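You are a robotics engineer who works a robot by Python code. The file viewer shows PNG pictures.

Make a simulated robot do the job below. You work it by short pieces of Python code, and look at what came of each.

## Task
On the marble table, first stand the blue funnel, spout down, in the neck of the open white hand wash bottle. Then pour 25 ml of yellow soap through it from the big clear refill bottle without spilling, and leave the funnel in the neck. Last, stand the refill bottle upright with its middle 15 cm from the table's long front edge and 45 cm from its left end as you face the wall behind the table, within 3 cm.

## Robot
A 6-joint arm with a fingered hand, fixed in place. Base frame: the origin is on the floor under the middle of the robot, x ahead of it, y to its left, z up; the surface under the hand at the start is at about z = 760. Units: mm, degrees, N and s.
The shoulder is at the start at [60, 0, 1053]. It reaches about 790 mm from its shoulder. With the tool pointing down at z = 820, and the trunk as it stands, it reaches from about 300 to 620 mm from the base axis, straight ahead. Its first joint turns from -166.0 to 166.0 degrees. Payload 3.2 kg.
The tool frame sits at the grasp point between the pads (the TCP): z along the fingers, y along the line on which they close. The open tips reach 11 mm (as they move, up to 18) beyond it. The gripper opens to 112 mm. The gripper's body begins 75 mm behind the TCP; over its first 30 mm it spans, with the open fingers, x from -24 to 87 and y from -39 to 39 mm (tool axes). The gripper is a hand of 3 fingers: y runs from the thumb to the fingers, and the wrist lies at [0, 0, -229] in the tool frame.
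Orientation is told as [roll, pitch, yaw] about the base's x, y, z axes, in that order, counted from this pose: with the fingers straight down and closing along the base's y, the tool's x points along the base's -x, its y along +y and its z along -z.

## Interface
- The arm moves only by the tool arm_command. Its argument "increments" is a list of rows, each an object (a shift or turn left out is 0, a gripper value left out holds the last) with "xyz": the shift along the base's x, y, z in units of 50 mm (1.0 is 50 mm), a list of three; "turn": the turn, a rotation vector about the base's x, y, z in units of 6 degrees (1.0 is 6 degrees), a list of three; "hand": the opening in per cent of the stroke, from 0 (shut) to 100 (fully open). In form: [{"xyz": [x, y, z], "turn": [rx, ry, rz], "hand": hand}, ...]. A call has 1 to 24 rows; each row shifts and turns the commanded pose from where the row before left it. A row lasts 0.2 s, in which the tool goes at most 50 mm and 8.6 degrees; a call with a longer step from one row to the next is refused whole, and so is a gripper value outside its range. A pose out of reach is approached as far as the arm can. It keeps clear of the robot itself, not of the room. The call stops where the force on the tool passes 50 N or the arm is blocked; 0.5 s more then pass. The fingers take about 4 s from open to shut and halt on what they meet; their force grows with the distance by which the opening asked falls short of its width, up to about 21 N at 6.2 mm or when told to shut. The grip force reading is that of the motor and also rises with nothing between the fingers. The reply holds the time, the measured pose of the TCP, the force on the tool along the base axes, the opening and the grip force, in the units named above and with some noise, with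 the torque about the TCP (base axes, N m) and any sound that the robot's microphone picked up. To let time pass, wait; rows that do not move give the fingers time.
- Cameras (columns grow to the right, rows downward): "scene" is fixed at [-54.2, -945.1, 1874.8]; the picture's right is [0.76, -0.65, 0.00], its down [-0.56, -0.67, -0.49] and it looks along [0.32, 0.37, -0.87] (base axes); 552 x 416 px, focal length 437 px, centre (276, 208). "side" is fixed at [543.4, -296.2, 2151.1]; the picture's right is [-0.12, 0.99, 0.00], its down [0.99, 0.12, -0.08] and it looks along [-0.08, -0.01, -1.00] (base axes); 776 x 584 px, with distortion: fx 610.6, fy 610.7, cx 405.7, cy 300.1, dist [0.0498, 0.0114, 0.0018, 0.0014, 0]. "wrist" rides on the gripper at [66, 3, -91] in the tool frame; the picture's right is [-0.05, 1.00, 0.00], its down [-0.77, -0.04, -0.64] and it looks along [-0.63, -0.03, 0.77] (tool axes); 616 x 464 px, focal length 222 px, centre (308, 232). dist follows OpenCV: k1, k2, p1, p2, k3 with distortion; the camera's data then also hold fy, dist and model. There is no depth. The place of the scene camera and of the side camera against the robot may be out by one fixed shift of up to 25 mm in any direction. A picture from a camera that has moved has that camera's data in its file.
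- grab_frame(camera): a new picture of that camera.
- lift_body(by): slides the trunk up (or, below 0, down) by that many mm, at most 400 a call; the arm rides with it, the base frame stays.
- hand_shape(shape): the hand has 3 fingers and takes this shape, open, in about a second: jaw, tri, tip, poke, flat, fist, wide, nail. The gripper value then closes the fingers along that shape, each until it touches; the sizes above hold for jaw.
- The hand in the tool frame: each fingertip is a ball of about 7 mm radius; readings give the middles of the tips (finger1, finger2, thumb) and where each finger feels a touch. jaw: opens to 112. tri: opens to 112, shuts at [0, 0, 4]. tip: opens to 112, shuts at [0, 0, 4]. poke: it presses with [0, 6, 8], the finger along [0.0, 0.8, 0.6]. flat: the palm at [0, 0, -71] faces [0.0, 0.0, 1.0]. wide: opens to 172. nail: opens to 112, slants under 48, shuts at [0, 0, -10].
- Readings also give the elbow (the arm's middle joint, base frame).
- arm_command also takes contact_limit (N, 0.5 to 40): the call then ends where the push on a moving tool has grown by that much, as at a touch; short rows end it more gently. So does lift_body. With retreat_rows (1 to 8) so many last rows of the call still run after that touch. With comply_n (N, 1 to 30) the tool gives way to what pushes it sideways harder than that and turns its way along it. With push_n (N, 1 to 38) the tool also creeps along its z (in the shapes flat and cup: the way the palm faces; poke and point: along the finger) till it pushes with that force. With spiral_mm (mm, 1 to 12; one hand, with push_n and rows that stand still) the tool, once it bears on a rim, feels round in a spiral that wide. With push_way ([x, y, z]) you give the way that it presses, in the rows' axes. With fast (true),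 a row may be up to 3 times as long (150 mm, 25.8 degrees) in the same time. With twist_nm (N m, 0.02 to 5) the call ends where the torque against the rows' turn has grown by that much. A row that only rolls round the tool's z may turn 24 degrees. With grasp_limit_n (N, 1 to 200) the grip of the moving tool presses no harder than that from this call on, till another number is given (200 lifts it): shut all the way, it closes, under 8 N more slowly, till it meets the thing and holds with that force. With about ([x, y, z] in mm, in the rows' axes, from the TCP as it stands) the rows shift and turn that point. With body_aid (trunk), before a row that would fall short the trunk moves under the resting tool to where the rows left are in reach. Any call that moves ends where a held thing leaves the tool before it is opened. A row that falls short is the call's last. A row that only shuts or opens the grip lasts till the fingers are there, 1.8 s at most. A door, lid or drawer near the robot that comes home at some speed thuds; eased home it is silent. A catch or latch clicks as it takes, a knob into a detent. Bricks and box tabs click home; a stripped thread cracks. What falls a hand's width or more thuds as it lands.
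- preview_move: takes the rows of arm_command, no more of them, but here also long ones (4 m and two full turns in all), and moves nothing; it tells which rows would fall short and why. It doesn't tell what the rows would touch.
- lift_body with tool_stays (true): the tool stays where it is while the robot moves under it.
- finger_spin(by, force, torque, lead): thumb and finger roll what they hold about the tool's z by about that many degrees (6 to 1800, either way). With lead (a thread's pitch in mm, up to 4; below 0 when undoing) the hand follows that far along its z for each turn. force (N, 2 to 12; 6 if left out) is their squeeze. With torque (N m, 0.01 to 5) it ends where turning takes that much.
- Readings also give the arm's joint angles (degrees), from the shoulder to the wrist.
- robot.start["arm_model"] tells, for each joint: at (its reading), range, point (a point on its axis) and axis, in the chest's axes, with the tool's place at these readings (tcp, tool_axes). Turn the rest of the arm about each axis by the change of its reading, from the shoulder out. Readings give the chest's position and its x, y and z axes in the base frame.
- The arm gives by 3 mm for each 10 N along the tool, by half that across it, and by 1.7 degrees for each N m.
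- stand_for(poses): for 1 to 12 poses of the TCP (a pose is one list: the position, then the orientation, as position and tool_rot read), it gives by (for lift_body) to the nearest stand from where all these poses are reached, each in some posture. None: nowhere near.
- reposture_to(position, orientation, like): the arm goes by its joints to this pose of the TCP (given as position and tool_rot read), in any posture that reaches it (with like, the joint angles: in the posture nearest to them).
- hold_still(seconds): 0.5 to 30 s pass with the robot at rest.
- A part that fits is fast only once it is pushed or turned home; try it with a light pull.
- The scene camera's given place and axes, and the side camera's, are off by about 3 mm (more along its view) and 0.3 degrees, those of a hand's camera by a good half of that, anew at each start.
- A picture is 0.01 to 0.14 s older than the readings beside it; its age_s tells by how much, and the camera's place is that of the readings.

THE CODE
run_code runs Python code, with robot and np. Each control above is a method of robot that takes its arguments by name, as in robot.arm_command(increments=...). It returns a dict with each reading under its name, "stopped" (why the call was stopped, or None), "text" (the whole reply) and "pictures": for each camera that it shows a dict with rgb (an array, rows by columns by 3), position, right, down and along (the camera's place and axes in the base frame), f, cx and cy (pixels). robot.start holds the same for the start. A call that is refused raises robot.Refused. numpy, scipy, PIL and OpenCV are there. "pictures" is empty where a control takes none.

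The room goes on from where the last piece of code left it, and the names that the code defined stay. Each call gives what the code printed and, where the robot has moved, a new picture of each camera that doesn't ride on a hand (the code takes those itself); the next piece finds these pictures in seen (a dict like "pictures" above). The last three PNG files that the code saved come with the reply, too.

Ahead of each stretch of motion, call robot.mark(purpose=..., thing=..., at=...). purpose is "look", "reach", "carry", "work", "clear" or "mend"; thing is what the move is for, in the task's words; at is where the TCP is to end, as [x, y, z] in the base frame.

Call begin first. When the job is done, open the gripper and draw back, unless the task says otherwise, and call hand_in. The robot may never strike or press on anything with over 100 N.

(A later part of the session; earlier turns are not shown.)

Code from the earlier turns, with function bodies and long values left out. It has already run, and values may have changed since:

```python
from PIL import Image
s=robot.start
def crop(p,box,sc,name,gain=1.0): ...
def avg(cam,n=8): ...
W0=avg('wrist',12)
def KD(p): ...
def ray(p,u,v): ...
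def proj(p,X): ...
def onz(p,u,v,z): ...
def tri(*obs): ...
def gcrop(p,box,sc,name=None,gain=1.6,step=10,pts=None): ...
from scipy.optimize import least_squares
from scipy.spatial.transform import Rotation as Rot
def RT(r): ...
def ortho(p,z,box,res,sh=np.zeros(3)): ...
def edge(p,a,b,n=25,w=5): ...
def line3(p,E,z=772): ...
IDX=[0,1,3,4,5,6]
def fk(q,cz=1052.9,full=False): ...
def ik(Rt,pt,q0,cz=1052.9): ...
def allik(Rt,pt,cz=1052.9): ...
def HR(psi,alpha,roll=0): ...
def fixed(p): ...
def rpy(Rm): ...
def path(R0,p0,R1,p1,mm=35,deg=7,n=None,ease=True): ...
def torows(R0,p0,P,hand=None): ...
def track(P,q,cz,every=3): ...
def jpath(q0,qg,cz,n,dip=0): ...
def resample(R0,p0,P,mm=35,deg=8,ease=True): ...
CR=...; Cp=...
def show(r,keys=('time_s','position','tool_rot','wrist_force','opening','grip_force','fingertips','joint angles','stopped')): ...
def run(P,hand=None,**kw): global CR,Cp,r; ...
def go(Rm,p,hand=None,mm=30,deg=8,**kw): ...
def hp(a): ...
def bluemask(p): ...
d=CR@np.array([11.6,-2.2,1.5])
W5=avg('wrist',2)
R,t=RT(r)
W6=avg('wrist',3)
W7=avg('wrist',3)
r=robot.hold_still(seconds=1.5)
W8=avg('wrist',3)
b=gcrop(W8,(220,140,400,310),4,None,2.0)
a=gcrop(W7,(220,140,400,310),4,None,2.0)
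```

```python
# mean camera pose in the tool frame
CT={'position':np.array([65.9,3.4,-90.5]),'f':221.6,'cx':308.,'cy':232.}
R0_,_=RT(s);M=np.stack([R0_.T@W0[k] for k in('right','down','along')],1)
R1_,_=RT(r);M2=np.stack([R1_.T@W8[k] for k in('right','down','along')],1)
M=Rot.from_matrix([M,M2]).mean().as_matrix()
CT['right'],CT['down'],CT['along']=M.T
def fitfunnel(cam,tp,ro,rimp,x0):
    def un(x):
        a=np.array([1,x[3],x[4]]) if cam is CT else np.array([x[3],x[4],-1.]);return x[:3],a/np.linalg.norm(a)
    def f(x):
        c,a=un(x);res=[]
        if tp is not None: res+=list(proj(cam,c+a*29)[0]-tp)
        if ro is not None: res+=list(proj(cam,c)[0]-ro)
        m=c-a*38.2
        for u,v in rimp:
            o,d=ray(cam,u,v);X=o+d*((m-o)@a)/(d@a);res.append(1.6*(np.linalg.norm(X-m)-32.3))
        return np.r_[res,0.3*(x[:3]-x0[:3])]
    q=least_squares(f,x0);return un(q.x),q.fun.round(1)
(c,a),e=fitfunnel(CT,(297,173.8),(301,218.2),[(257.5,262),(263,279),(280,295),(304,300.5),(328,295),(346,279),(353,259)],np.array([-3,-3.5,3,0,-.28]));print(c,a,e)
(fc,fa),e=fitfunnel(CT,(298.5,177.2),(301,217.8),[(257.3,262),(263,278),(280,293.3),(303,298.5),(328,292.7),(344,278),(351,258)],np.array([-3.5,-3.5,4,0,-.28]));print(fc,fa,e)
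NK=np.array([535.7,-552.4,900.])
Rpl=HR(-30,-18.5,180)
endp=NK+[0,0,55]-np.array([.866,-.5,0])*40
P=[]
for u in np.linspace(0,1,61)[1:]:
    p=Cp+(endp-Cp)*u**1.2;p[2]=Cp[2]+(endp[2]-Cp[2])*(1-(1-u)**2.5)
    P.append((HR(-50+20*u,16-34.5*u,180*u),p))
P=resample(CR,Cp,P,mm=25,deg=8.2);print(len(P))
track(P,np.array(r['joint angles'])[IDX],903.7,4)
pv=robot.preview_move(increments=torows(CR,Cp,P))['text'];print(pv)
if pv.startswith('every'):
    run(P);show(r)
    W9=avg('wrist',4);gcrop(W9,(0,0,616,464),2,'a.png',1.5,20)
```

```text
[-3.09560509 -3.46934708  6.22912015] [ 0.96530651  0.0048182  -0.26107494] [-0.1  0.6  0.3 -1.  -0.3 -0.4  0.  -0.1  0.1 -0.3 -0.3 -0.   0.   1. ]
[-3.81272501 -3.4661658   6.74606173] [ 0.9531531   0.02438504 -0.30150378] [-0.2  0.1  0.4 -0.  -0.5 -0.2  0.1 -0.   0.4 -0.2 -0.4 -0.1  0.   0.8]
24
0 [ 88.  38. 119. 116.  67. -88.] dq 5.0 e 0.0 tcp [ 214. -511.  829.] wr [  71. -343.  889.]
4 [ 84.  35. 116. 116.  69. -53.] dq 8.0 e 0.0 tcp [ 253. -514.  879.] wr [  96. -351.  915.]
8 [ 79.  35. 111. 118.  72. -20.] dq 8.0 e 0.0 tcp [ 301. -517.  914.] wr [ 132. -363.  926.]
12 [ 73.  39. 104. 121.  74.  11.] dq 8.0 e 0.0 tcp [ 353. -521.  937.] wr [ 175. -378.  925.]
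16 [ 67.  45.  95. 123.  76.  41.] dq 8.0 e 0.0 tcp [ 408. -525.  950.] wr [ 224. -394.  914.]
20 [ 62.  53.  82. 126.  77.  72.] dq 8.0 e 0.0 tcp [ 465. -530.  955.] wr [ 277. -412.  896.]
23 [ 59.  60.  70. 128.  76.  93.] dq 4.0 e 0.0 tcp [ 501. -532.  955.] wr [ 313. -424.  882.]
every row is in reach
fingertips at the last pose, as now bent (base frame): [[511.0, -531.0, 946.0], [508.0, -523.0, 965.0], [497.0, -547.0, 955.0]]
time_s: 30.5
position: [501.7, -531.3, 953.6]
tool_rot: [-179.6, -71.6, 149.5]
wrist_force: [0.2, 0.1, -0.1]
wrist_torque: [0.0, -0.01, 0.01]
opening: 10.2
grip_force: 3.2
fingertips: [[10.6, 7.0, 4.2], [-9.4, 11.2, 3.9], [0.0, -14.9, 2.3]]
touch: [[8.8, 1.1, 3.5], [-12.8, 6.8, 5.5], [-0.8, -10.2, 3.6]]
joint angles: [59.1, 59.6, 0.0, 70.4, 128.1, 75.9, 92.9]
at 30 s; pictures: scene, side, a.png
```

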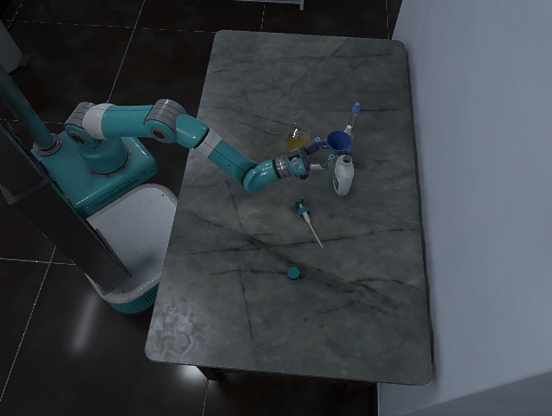

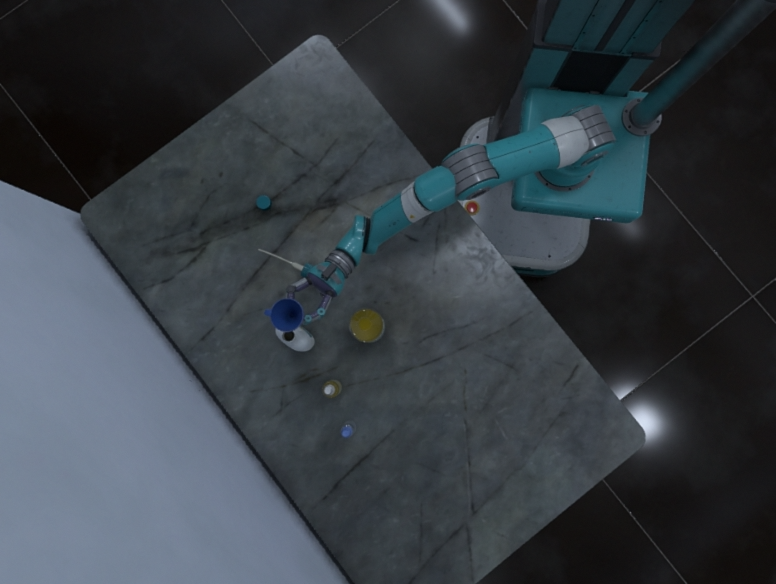

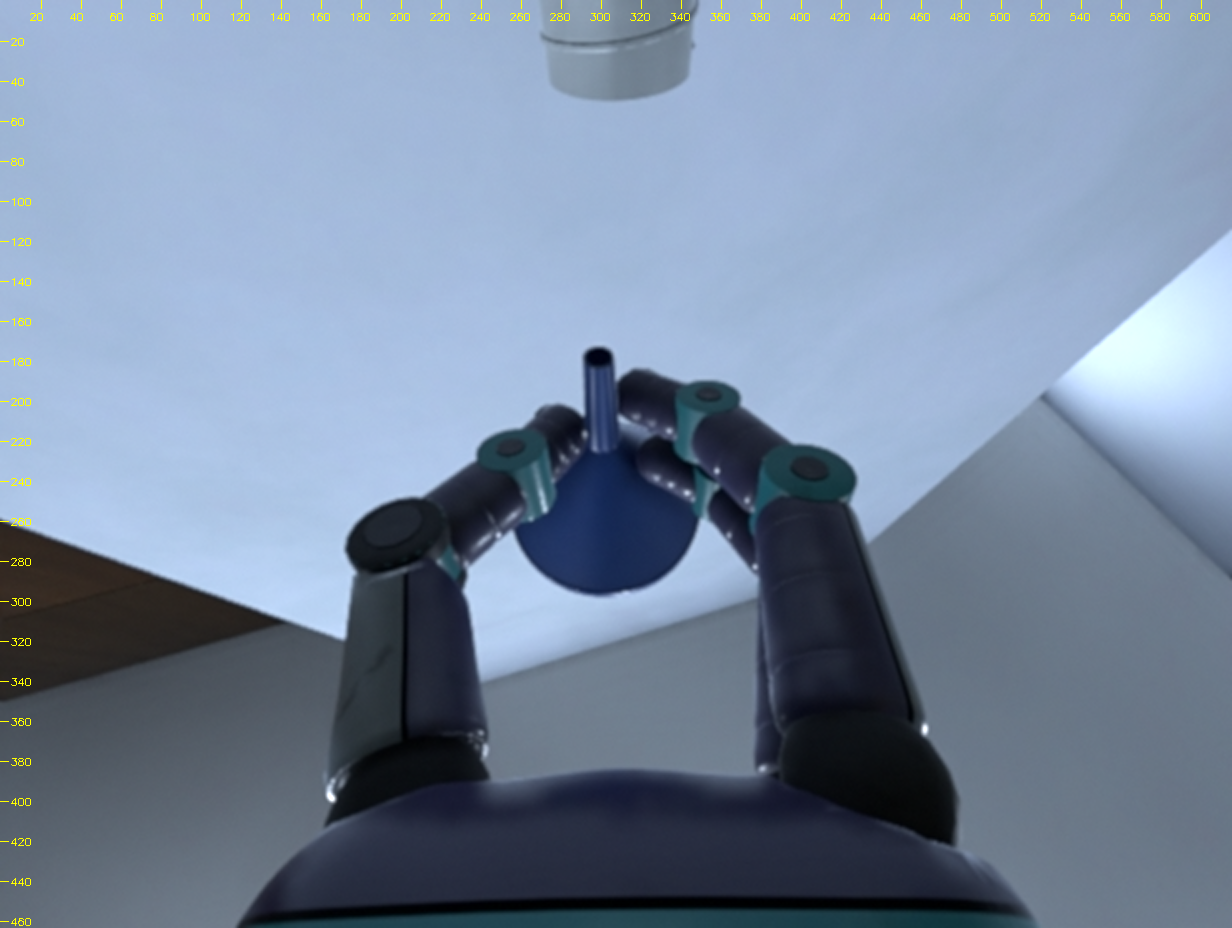

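```python
S9=avg('scene',8);T9=avg('side',8)
def circ(c,rad,a=(0,0,1),n=36):
    a=np.array(a,float);a/=np.linalg.norm(a);u=np.cross(a,[.3,.5,.1]);u/=np.linalg.norm(u);v=np.cross(a,u)
    th=np.linspace(0,2*np.pi,n,endpoint=False);return np.array(c)+rad*(np.outer(np.cos(th),u)+np.outer(np.sin(th),v))
def toolfromcam(Wp):
    Rm=np.stack([Wp[k] for k in('right','down','along')],1)@M.T
    return Rm,Wp['position']-Rm@CT['position']
R,t=toolfromcam(W9);print(t,r['position'])
root=R@fc+t;ax=R@fa;print('root',root,'axis',ax)
FP=np.vstack([circ(root-38.2*ax,32.3,ax),[root],circ(NK,13.5,n=18)])
a=gcrop(S9,(315,120,365,175),12,pts=proj(fixed(S9),FP),gain=1.7);b=gcrop(T9,(262,293,317,348),12,pts=proj(fixed(T9),FP),gain=1.7)
Image.fromarray(np.hstack([a,b])).save('a.png')
gcrop(W9,(250,0,370,70),9,'b.png',1.5,pts=proj(W9,circ(NK,13.5)))
```

```text
[ 501.14371905 -532.37839244  954.53372054] [501.7, -531.3, 953.6]
root [ 503.90211753 -537.96555248  960.29784012] axis [ 0.02588687  0.01100367 -0.99955419]
at 30 s; pictures: a.png, b.png
```

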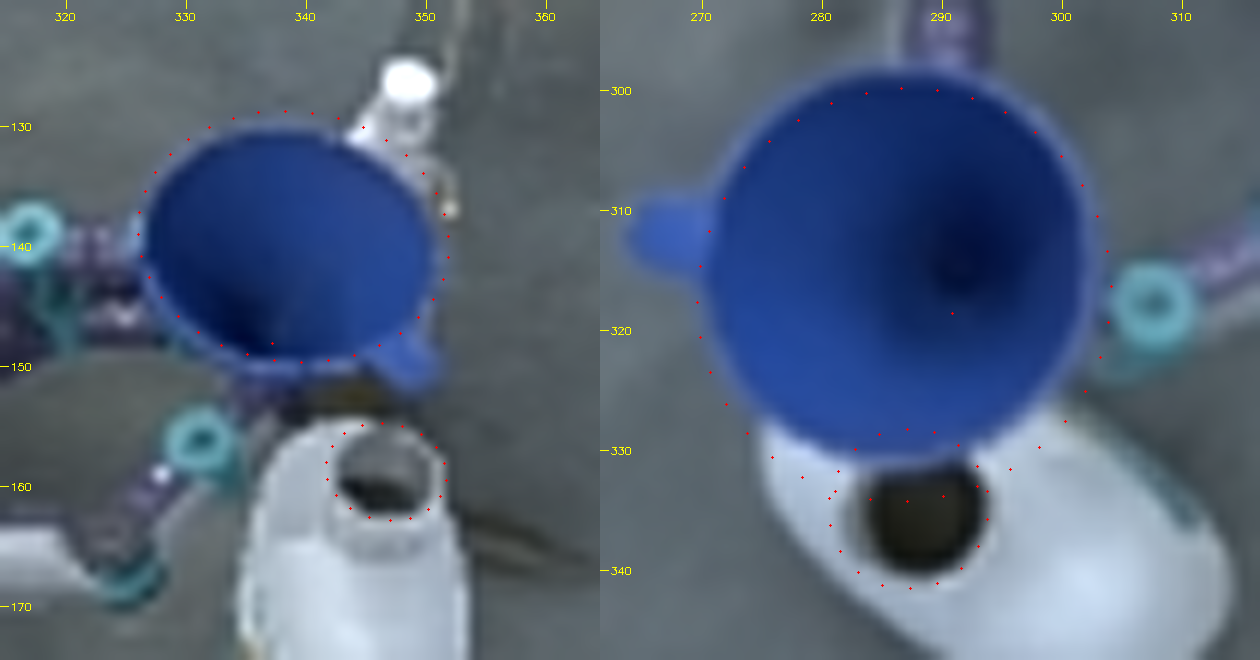

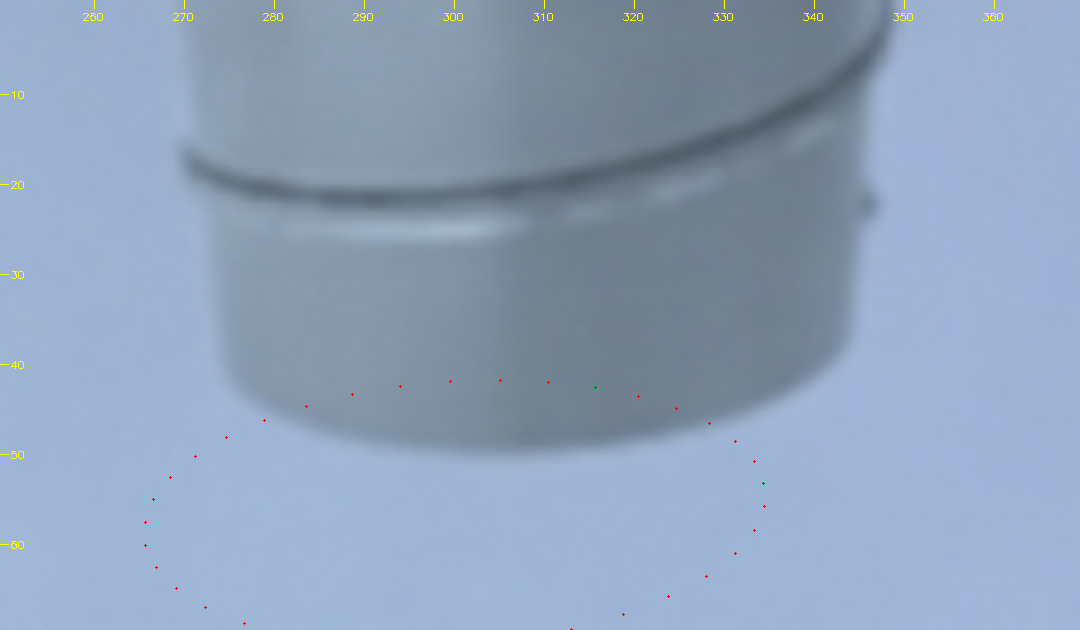

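```python
Xf,e=tri((fixed(S9),338.5,140.1),(fixed(T9),286.6,314.6));print('rim by fixed',Xf,e,'pred',root-38.2*ax)
Xn,e=tri((fixed(S9),346.6,158.6),(fixed(T9),287.2,334.8));print('neck by fixed',Xn,e,'->',Xn+(root-38.2*ax-Xf))
nk=[(274.2,40),(277,43.7),(285,47.7),(295,49.7),(305,50.2),(320,48.7),(332,45.6),(341,41),(344.2,36.5)]
for z in(890,892,893,894,895,896,898):
    X=np.array([onz(W9,u,v,z) for u,v in nk])[:,:2]
    q=least_squares(lambda c:np.linalg.norm(X-c[:2],axis=1)-c[2],[540,-552,13]);print(z,q.x.round(1),np.abs(q.fun).max().round(2))
```

```text
rim by fixed [ 498.9 -539.8  999.3] [0.6, 0.6] pred [ 502.91323901 -538.38589269  998.48081014]
neck by fixed [ 535.4 -552.2  901.1] [0.1, 0.1] -> [ 539.41323901 -550.78589269  900.28081014]
890 [ 525.5 -542.2   11.2] 0.08
892 [ 531.4 -545.5   12.1] 0.09
893 [ 534.4 -547.2   12.5] 0.09
894 [ 537.3 -548.9   12.9] 0.09
895 [ 540.3 -550.6   13.4] 0.09
896 [ 543.2 -552.3   13.8] 0.1
898 [ 549.1 -555.7   14.6] 0.1
at 30 s; pictures: none, as the robot has not moved
```

```python
NK=np.array([539.5,-550.4,895.])
ax=CR@fa;Rpl=Rot.from_rotvec(np.cross(ax,[0,0,-1.])).as_matrix()@CR
tipT=fc+29*fa
go(Rpl,NK+[0,0,13]-Rpl@tipT,mm=12);show(r)
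W10=avg('wrist',4);S10=avg('scene',6);T10=avg('side',6)
R,t=toolfromcam(W10);root=R@fc+t;ax=R@fa;print('root',root,'tip',R@tipT+t,'axis',ax)
gcrop(W10,(200,60,410,310),4,'a.png',1.5,pts=proj(W10,circ(NK,13.2)))
FP=np.vstack([circ(root-38.2*ax,32.3,ax),[root],circ(NK,13.5,n=18)])
a=gcrop(S10,(290,120,375,215),7,gain=1.7);b=gcrop(T10,(255,270,340,365),7,gain=1.7)
Image.fromarray(np.hstack([a,b])).save('b.png')
```

```text
time_s: 32.0
position: [536.9, -545.9, 929.9]
tool_rot: [-175.1, -72.3, 145.4]
wrist_force: [1.0, -0.3, -0.3]
wrist_torque: [0.02, 0.0, -0.01]
opening: 10.2
grip_force: 3.6
fingertips: [[10.6, 7.0, 4.2], [-9.4, 11.2, 3.9], [0.0, -14.9, 2.3]]
touch: [[9.1, 0.1, 3.3], [-11.8, 6.5, 6.0], [-1.0, -9.9, 4.0]]
joint angles: [56.8, 68.8, 0.0, 55.2, 130.3, 67.9, 96.6]
root [ 539.3344509  -551.1154064   935.84297376] tip [ 539.41479298 -551.2177656   906.8426546 ] axis [ 0.00277042 -0.00352963 -1.00001101]
at 32 s; pictures: scene, side, a.png, b.png
```

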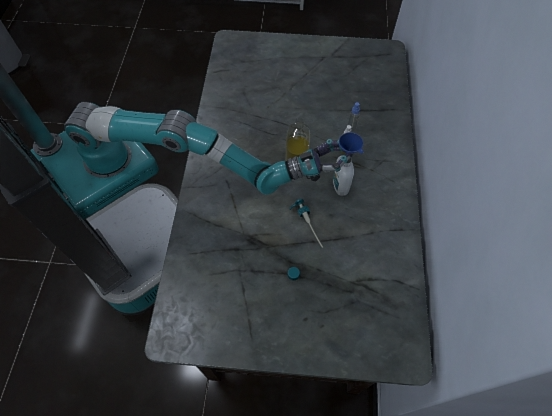

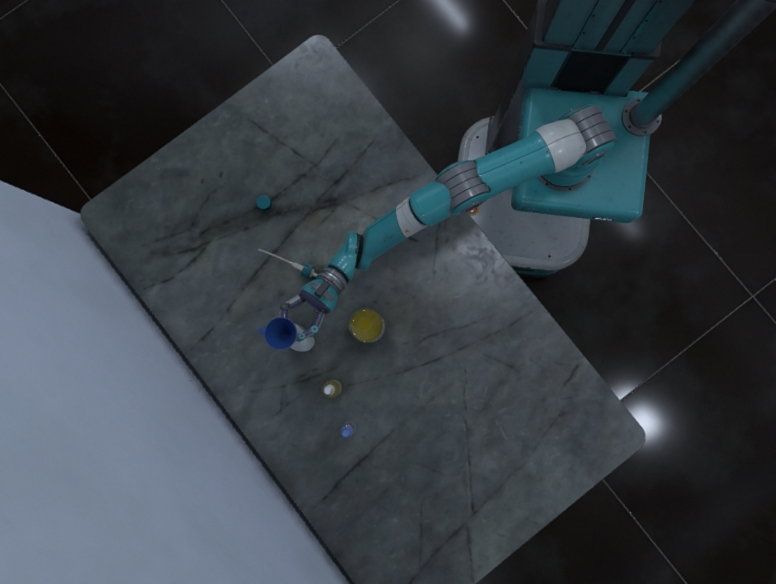

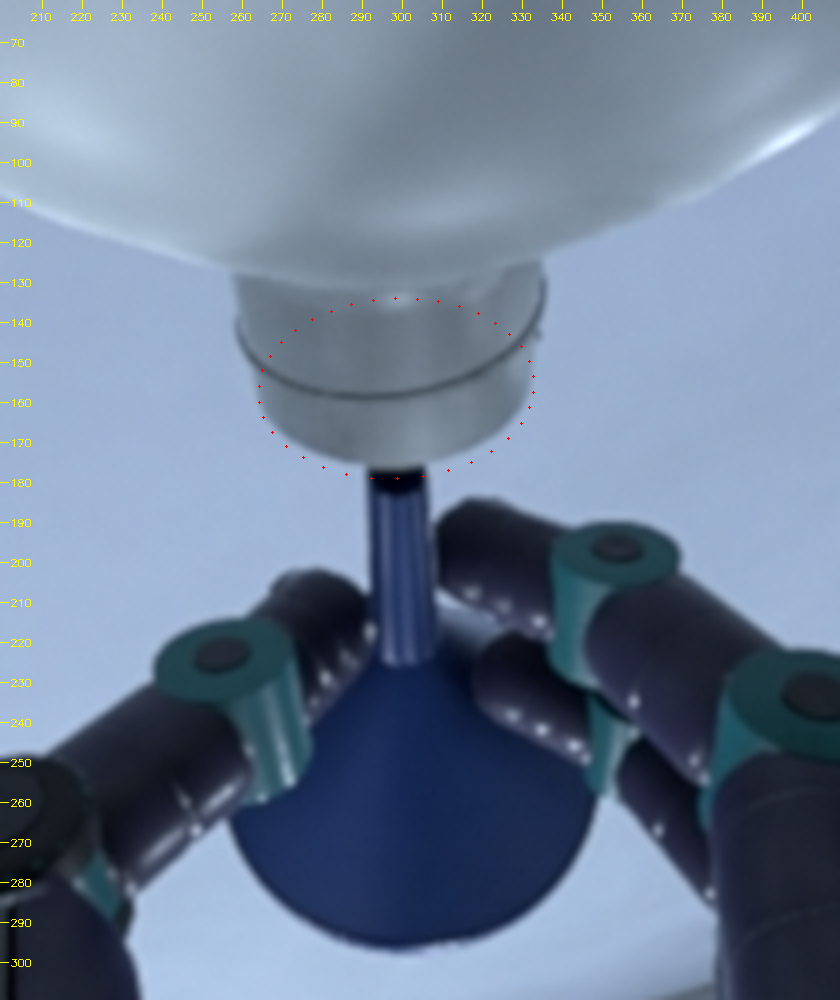

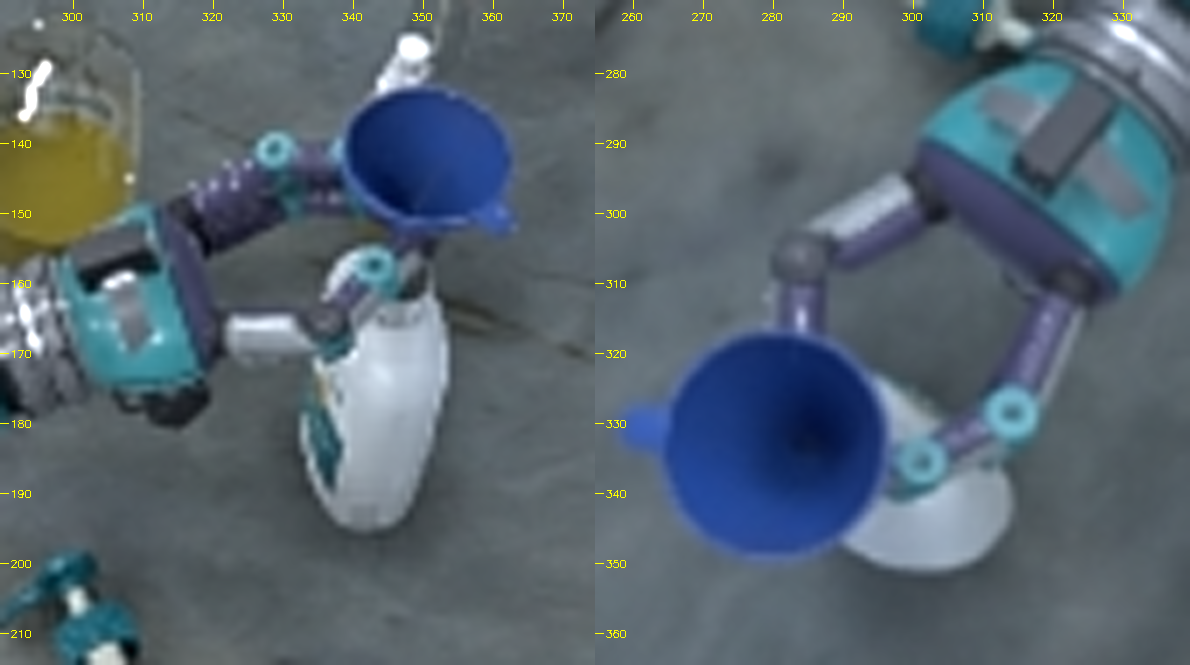

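```python
print(onz(fixed(T10),280.2,333,974.5))
go(CR,Cp+[0.3,0.2,-18.5],mm=6,contact_limit=3);show(r)
W11=avg('wrist',3);S11=avg('scene',4);T11=avg('side',4)
R,t=toolfromcam(W11);print('tip',R@tipT+t,'f1',R@np.array(r['fingertips'][0])+t)
gcrop(W11,(200,100,410,310),4,'a.png',1.5,pts=proj(W11,circ(NK,13.2)))
a=gcrop(S11,(290,120,375,215),7,gain=1.7);b=gcrop(T11,(255,270,340,365),7,gain=1.7)
Image.fromarray(np.hstack([a,b])).save('b.png')
```

```text
[ 533.86308259 -551.61794016  974.5       ]
time_s: 33.4
position: [537.2, -545.6, 913.7]
tool_rot: [-175.1, -72.3, 145.4]
wrist_force: [0.1, 0.4, -0.4]
wrist_torque: [0.0, -0.02, -0.02]
opening: 10.2
grip_force: 3.6
fingertips: [[10.6, 7.0, 4.2], [-9.4, 11.2, 3.9], [0.0, -14.9, 2.3]]
touch: [[8.5, -0.1, 2.4], [-11.7, 6.5, 6.3], [-0.9, -10.3, 3.7]]
joint angles: [56.7, 71.1, 0.0, 54.2, 130.3, 69.3, 95.2]
tip [ 537.81685455 -550.94827254  888.01614283] f1 [ 544.48423733 -543.09515491  902.24734807]
at 33 s; pictures: scene, side, a.png, b.png
```

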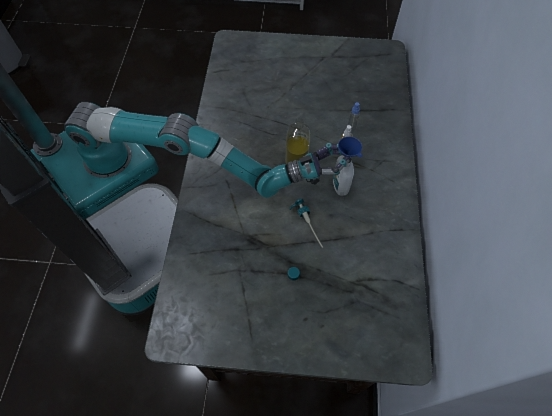

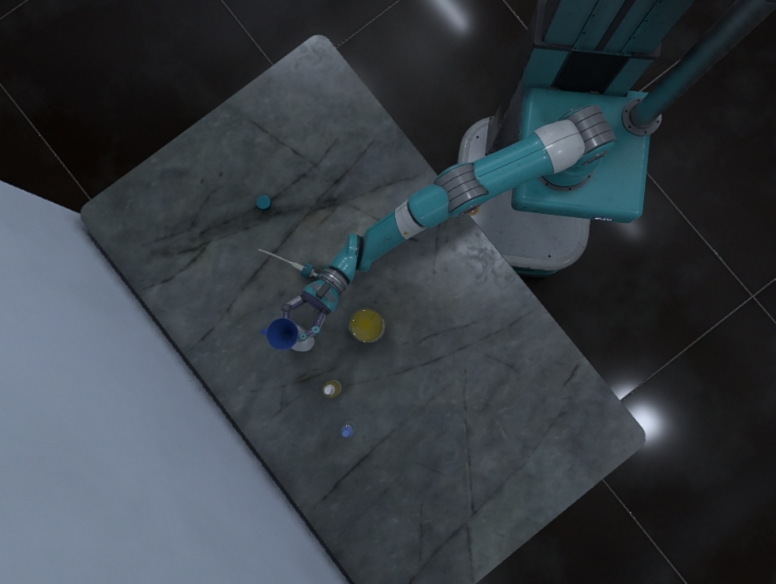

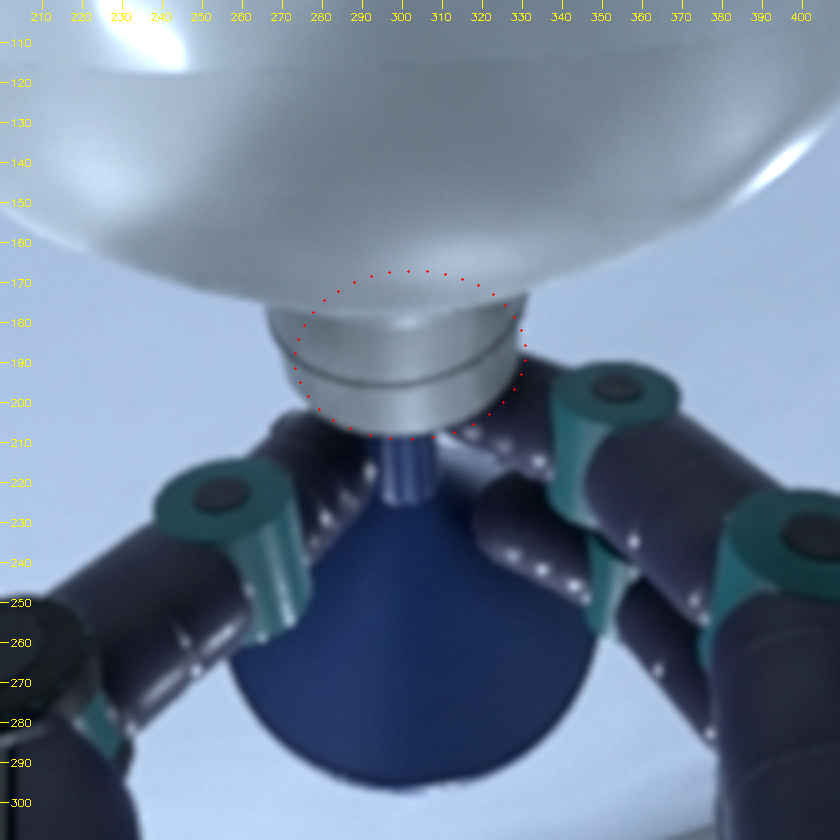

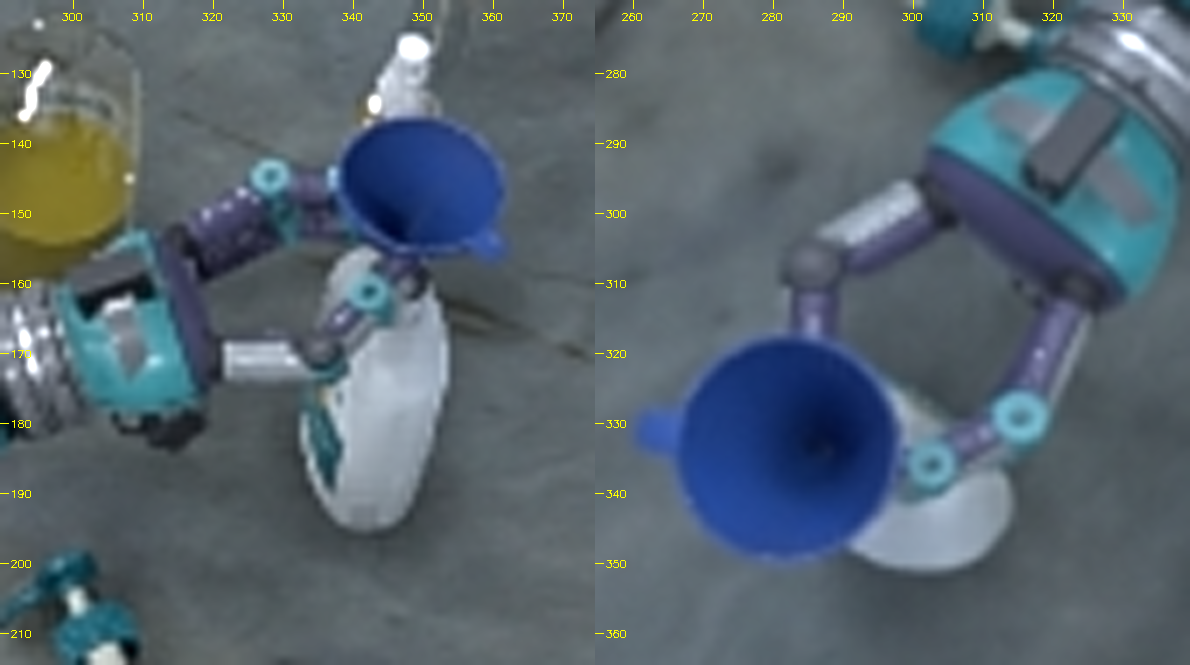

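```python
robot.mark(purpose='clear',thing='blue funnel',at=Cp.tolist())
run([(CR,Cp)],hand=72);show(r)
W12=avg('wrist',3);S12=avg('scene',4);T12=avg('side',4)
gcrop(W12,(180,100,430,310),4,'a.png',1.5,pts=proj(W12,np.vstack([circ(NK,13.2),circ(NK+[0,0,28],32.3)])))
a=gcrop(S12,(290,120,375,215),7,gain=1.7);b=gcrop(T12,(255,270,340,365),7,gain=1.7)
Image.fromarray(np.hstack([a,b])).save('b.png')
```

```text
time_s: 35.1
position: [537.1, -545.6, 913.6]
tool_rot: [-175.2, -72.3, 145.5]
wrist_force: [-0.7, -0.3, 0.5]
mean force: [-0.13, -0.08, -0.05]
wrist_torque: [0.0, 0.03, -0.02]
opening: 79.3
grip_force: 0.1
fingertips: [[9.4, 45.8, 5.0], [-10.1, 46.8, 3.7], [0.1, -47.7, 4.5]]
joint angles: [56.8, 71.1, 0.0, 54.3, 130.3, 69.3, 95.2]
at 35 s; pictures: scene, side, a.png, b.png
```

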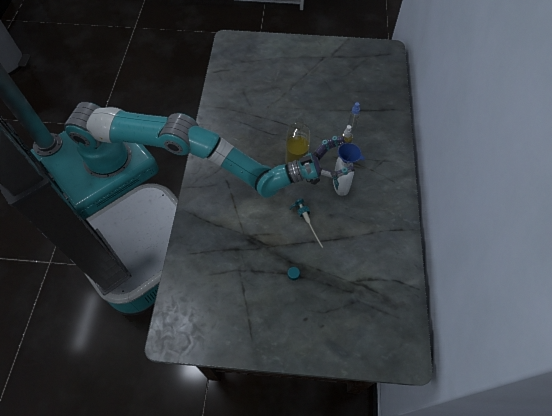

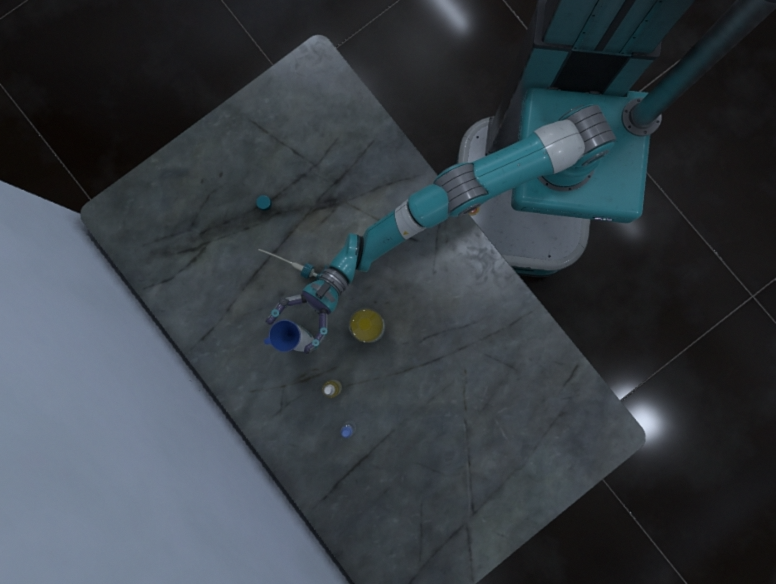

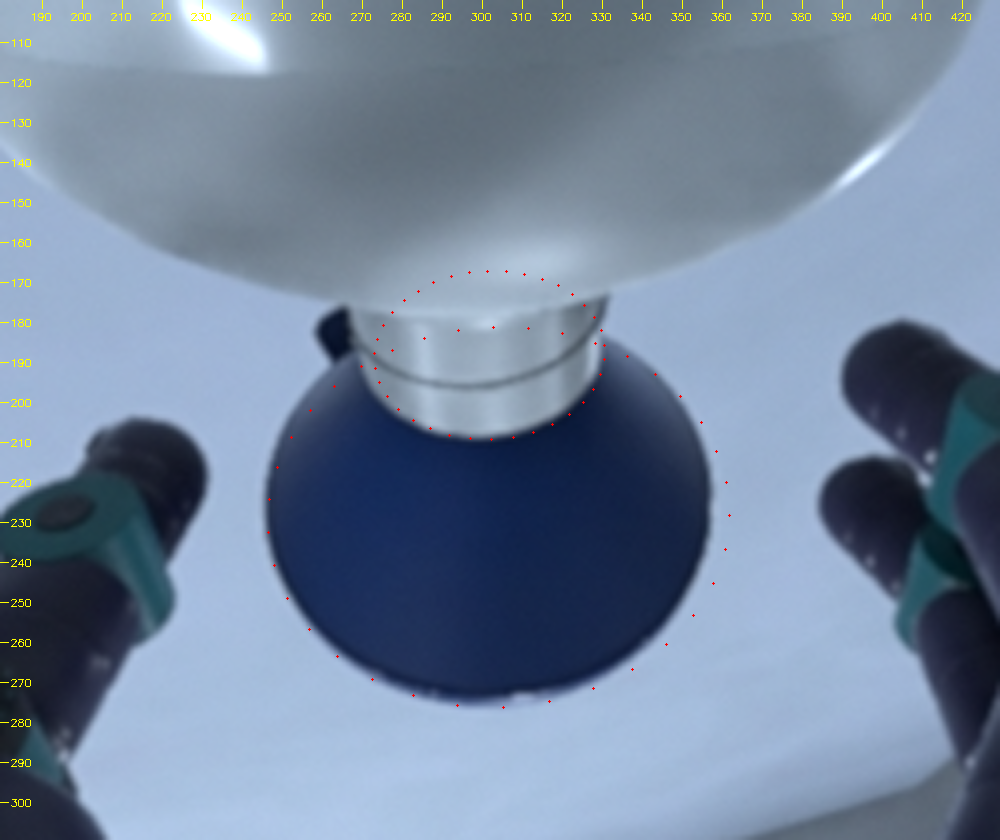

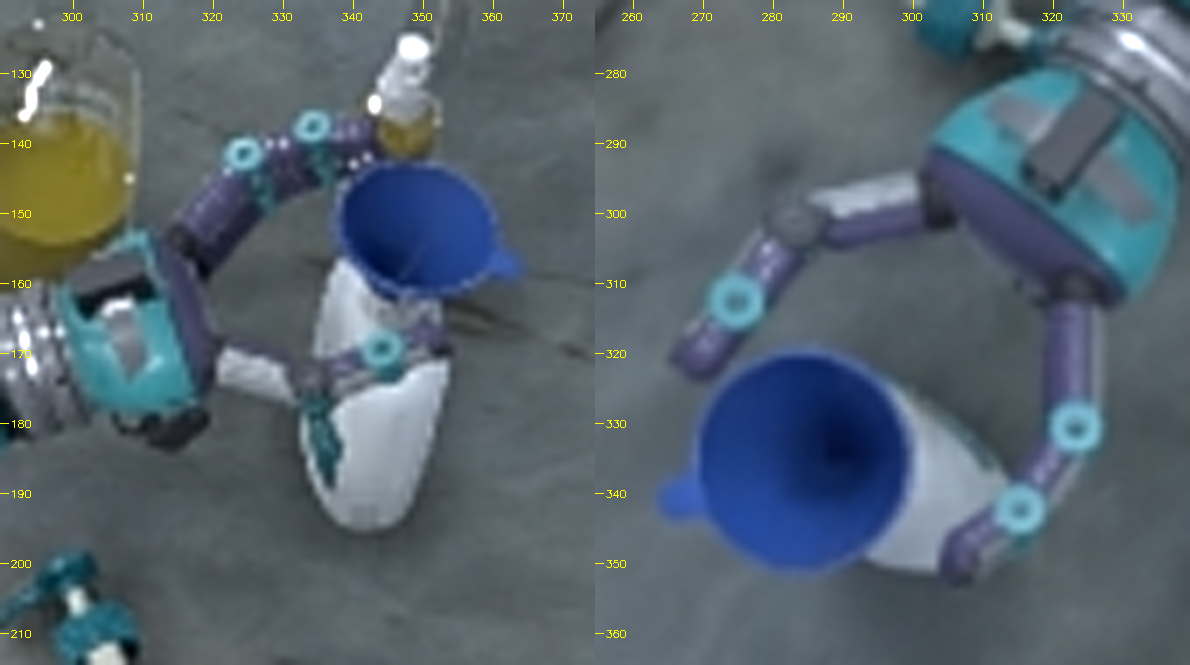

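```python
print('rim by fixed',tri((fixed(S12),349.2,152.2),(fixed(T12),284.4,335.2)))
FR=np.array([541.3,-552,923.]);BC=np.array([499,-398.])
def handspheres(op):
    f=(op-10)/69.;S=[]
    J=np.array([[25,-80],[36.4+15.6*f,-41-7*f],[24.3+28.3*f,-13-5.7*f],[op/2+7,4]])
    for x,sg in((10,1),(-10,1),(0,-1)):
        for a,b in zip(J[:-1],J[1:]):
            for u in(0,.33,.66,1):
                p=a+(b-a)*u;S.append([x,sg*p[0],p[1],9.5])
    S+=[[0,y,z,26] for y in(-15,0,15) for z in(-95,-115)]+[[-25,0,z,14] for z in(-90,-115)]+[[x,3,-100,14] for x in(35,50)]+[[72,3,-95,19]]
    S+=[[0,0,z,36] for z in(-140,-165,-190)]+[[0,0,-229,52]]
    return np.array(S)
OB={'refill':(499,-398,37,943),'white':(539.5,-550.4,25,895),'white2':(549.5,-533,23,880),'white3':(529.5,-568,23,880),'funnel':(541.3,-552,33,924),'pump':(390,-550,22,797),'pump2':(397,-520,22,795),'spray':(642,-459,20,872),'blue':(724,-412,16,868),'cap':(245,-671,17,780)}
def clear(P,ops,skip=()):
    out={}
    for i,(Rm,p) in enumerate(P):
        S=handspheres(ops[i]);X=S[:,:3]@Rm.T+p
        for k,(x,y,rad,top) in OB.items():
            if k in skip: continue
            dh=np.hypot(X[:,0]-x,X[:,1]-y)-rad;dv=X[:,2]-top
            d=(np.where((dh>0)&(dv>0),np.hypot(dh,dv),np.maximum(dh,dv))-S[:,3]).min()
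            if k not in out or d<out[k][0]:out[k]=(round(float(d)),i)
        d=(X[:,2]-S[:,3]).min()-762
        if 'table' not in out or d<out['table'][0]:out['table']=(round(float(d)),i)
    return out
from scipy.interpolate import PchipInterpolator as PC
print(Rot.from_matrix(HR(-30,-17.7,180).T@CR).as_rotvec(degrees=True))
Rb=HR(-25,0);gb=np.r_[BC,873.]+Rb[:,2]*31;preb=np.r_[BC,880.]-Rb[:,2]*58
K=np.array([[*Cp,-30,-17.7,181.4,72],[490,-521,925,-30,-13,178,74],[435,-489,928,-29,-6,135,82],[405,-440,912,-27,-1,80,94],[414,-390,892,-25.5,0,30,100],[*preb,-25,0,0,100]])
f=PC(np.arange(len(K)),K);V=f(np.linspace(0,len(K)-1,80))[1:]
P=resample(CR,Cp,[(HR(*v[3:6]),v[:3]) for v in V],mm=22,deg=8.3)
hs=np.interp(np.arange(len(P)),[0,8,18],[72,74,100])
print(len(P),clear(P,hs*1.12))
track(P,np.array(r['joint angles'])[IDX],903.7,4)
print(robot.preview_move(increments=torows(CR,Cp,P[1::2]))['text'])
```

```text
rim by fixed (array([ 537.6, -552.9,  928.7]), [0.9, 0.9])
[-0.43405977  0.14637981 -1.32800755]
26 {'refill': (12, 3), 'white': (19, 0), 'white2': (18, 0), 'white3': (23, 0), 'funnel': (2, 0), 'pump': (45, 4), 'pump2': (26, 2), 'spray': (72, 0), 'blue': (167, 0), 'cap': (185, 8), 'table': (33, 0)}
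0 [ 57.  69.  58. 131.  70.  96.] dq 4.0 e 0.0 tcp [ 531. -542.  915.] wr [ 342. -433.  847.]
4 [ 62.  51.  88. 123.  77.  76.] dq 8.0 e 0.0 tcp [ 465. -508.  927.] wr [ 269. -397.  887.]
8 [ 65.  44.  98. 118.  78.  44.] dq 8.0 e 0.0 tcp [ 433. -487.  928.] wr [ 234. -377.  905.]
12 [ 67.  39. 108. 114.  80.  10.] dq 9.0 e 0.0 tcp [ 411. -459.  920.] wr [ 209. -353.  910.]
16 [ 66.  37. 116. 113.  83. -27.] dq 9.0 e 0.0 tcp [ 406. -428.  908.] wr [ 201. -326.  905.]
20 [ 64.  36. 122. 115.  86. -65.] dq 10.0 e 0.0 tcp [ 412. -395.  895.] wr [ 206. -296.  894.]
24 [  58.   38.  123.  120.   88. -101.] dq 9.0 e 0.0 tcp [ 439. -374.  882.] wr [ 231. -278.  882.]
25 [  57.   38.  122.  121.   87. -105.] dq 4.0 e 0.0 tcp [ 446. -373.  880.] wr [ 239. -277.  880.]
every row is in reach
fingertips at the last pose, as now bent (base frame): [[432.0, -418.0, 890.0], [431.0, -418.0, 870.0], [471.0, -332.0, 880.0]]
at 35 s; pictures: scene, side
```

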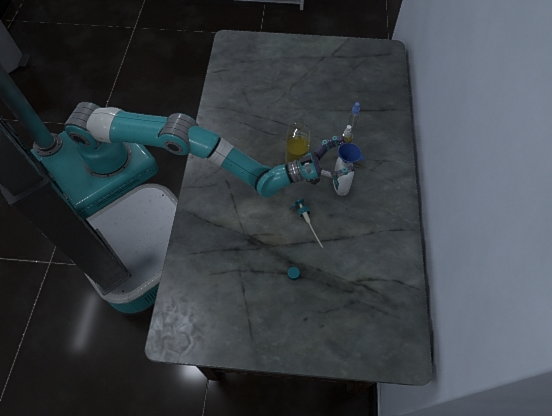

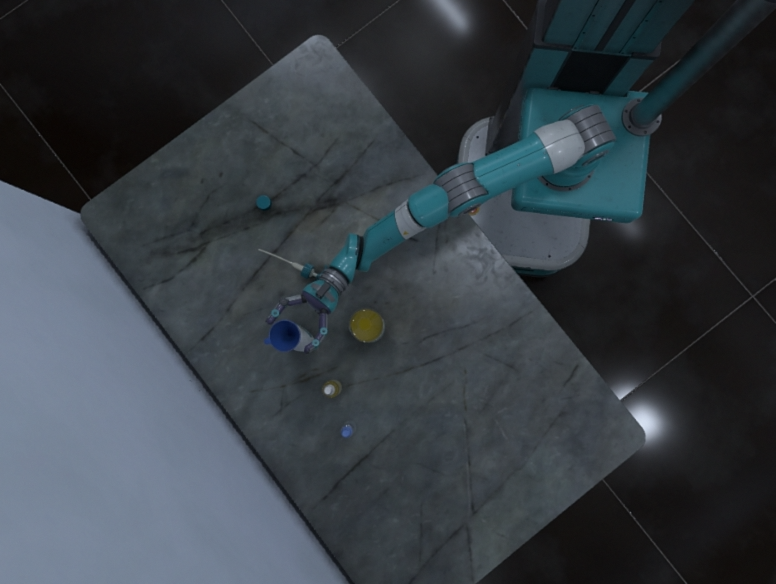

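```python
K=np.array([[*Cp,-30.4,-17.7,178.7,72],[488,-523,925,-30,-13,172,74],[433,-490,928,-29,-6,130,82],[405,-440,912,-27,-1,78,94],[412,-388,892,-25.5,0,28,100],[*preb,-25,0,0,100]])
f=PC(np.arange(len(K)),K);V=f(np.linspace(0,len(K)-1,80))[1:]
P=resample(CR,Cp,[(HR(*v[3:6]),v[:3]) for v in V],mm=32,deg=8.5)
hs=np.interp(np.arange(len(P)),[0,7,17],[75,75,100])
c=clear(P,hs*1.12);print(len(P),c)
robot.mark(purpose='reach',thing='big clear refill bottle',at=gb.tolist())
if c['refill'][0]>=10:
    run(P,hs);show(r)
    W13=avg('wrist',8);S13=avg('scene',16);T13=avg('side',6)
    gcrop(W13,(0,0,616,464),2,'a.png',1.6,20)
```

```text
24 {'refill': (14, 2), 'white': (20, 0), 'white2': (19, 0), 'white3': (31, 0), 'funnel': (8, 0), 'pump': (38, 2), 'pump2': (22, 1), 'spray': (76, 0), 'blue': (171, 0), 'cap': (182, 6), 'table': (38, 0)}
time_s: 40.4
position: [448.6, -372.8, 880.3]
tool_rot: [-168.2, 89.8, -13.3]
wrist_force: [-0.1, 0.4, -0.4]
wrist_torque: [0.0, 0.04, -0.02]
opening: 112.0
grip_force: 0.1
fingertips: [[9.9, 63.0, 5.0], [-10.2, 62.5, 3.7], [-0.2, -65.0, 4.0]]
joint angles: [56.8, 38.6, 0.0, 121.6, 121.1, 87.3, -104.7]
at 40 s; pictures: scene, side, a.png
```

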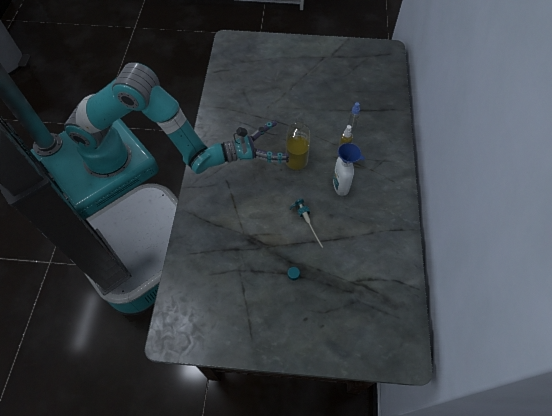

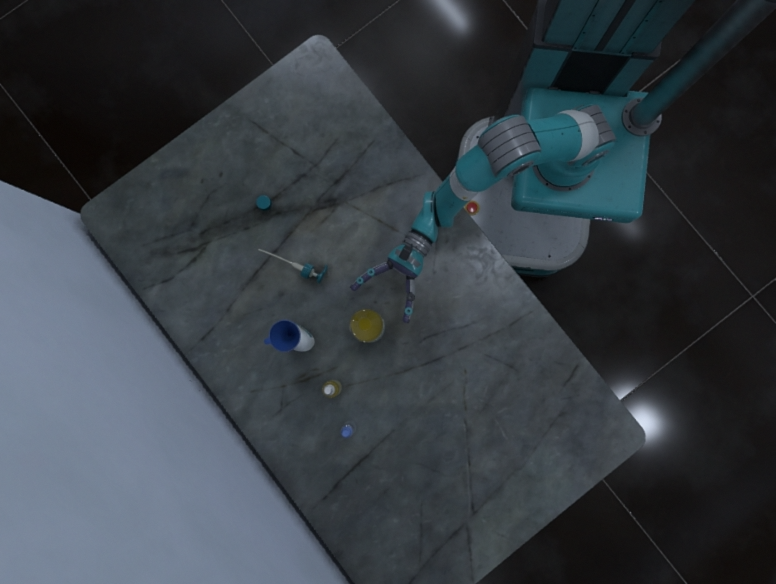

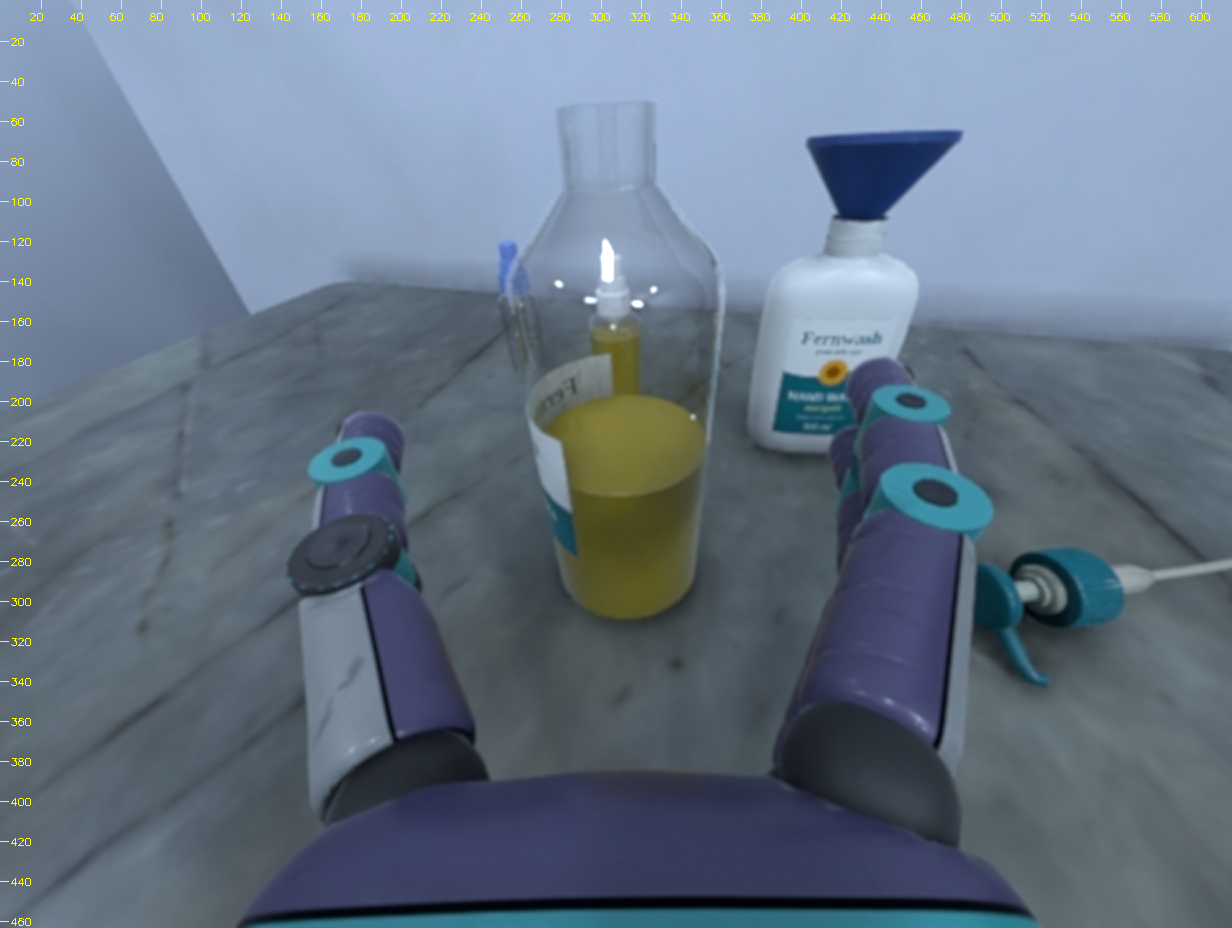

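```python
r13=r
gcrop(W13,(240,175,380,320),8,'a.png',1.9)
gcrop(W13,(240,35,380,180),8,'b.png',1.6)
gcrop(W13,(365,50,495,130),8,'c.png',1.6)
print(W13['position'],toolfromcam(W13)[1],Cp)
```

```text
[ 364.2 -339.3  946.3] [ 447.73875134 -374.57843029  880.56513016] [ 446.43414835 -373.48814082  880.        ]
at 40 s; pictures: a.png, b.png, c.png
```

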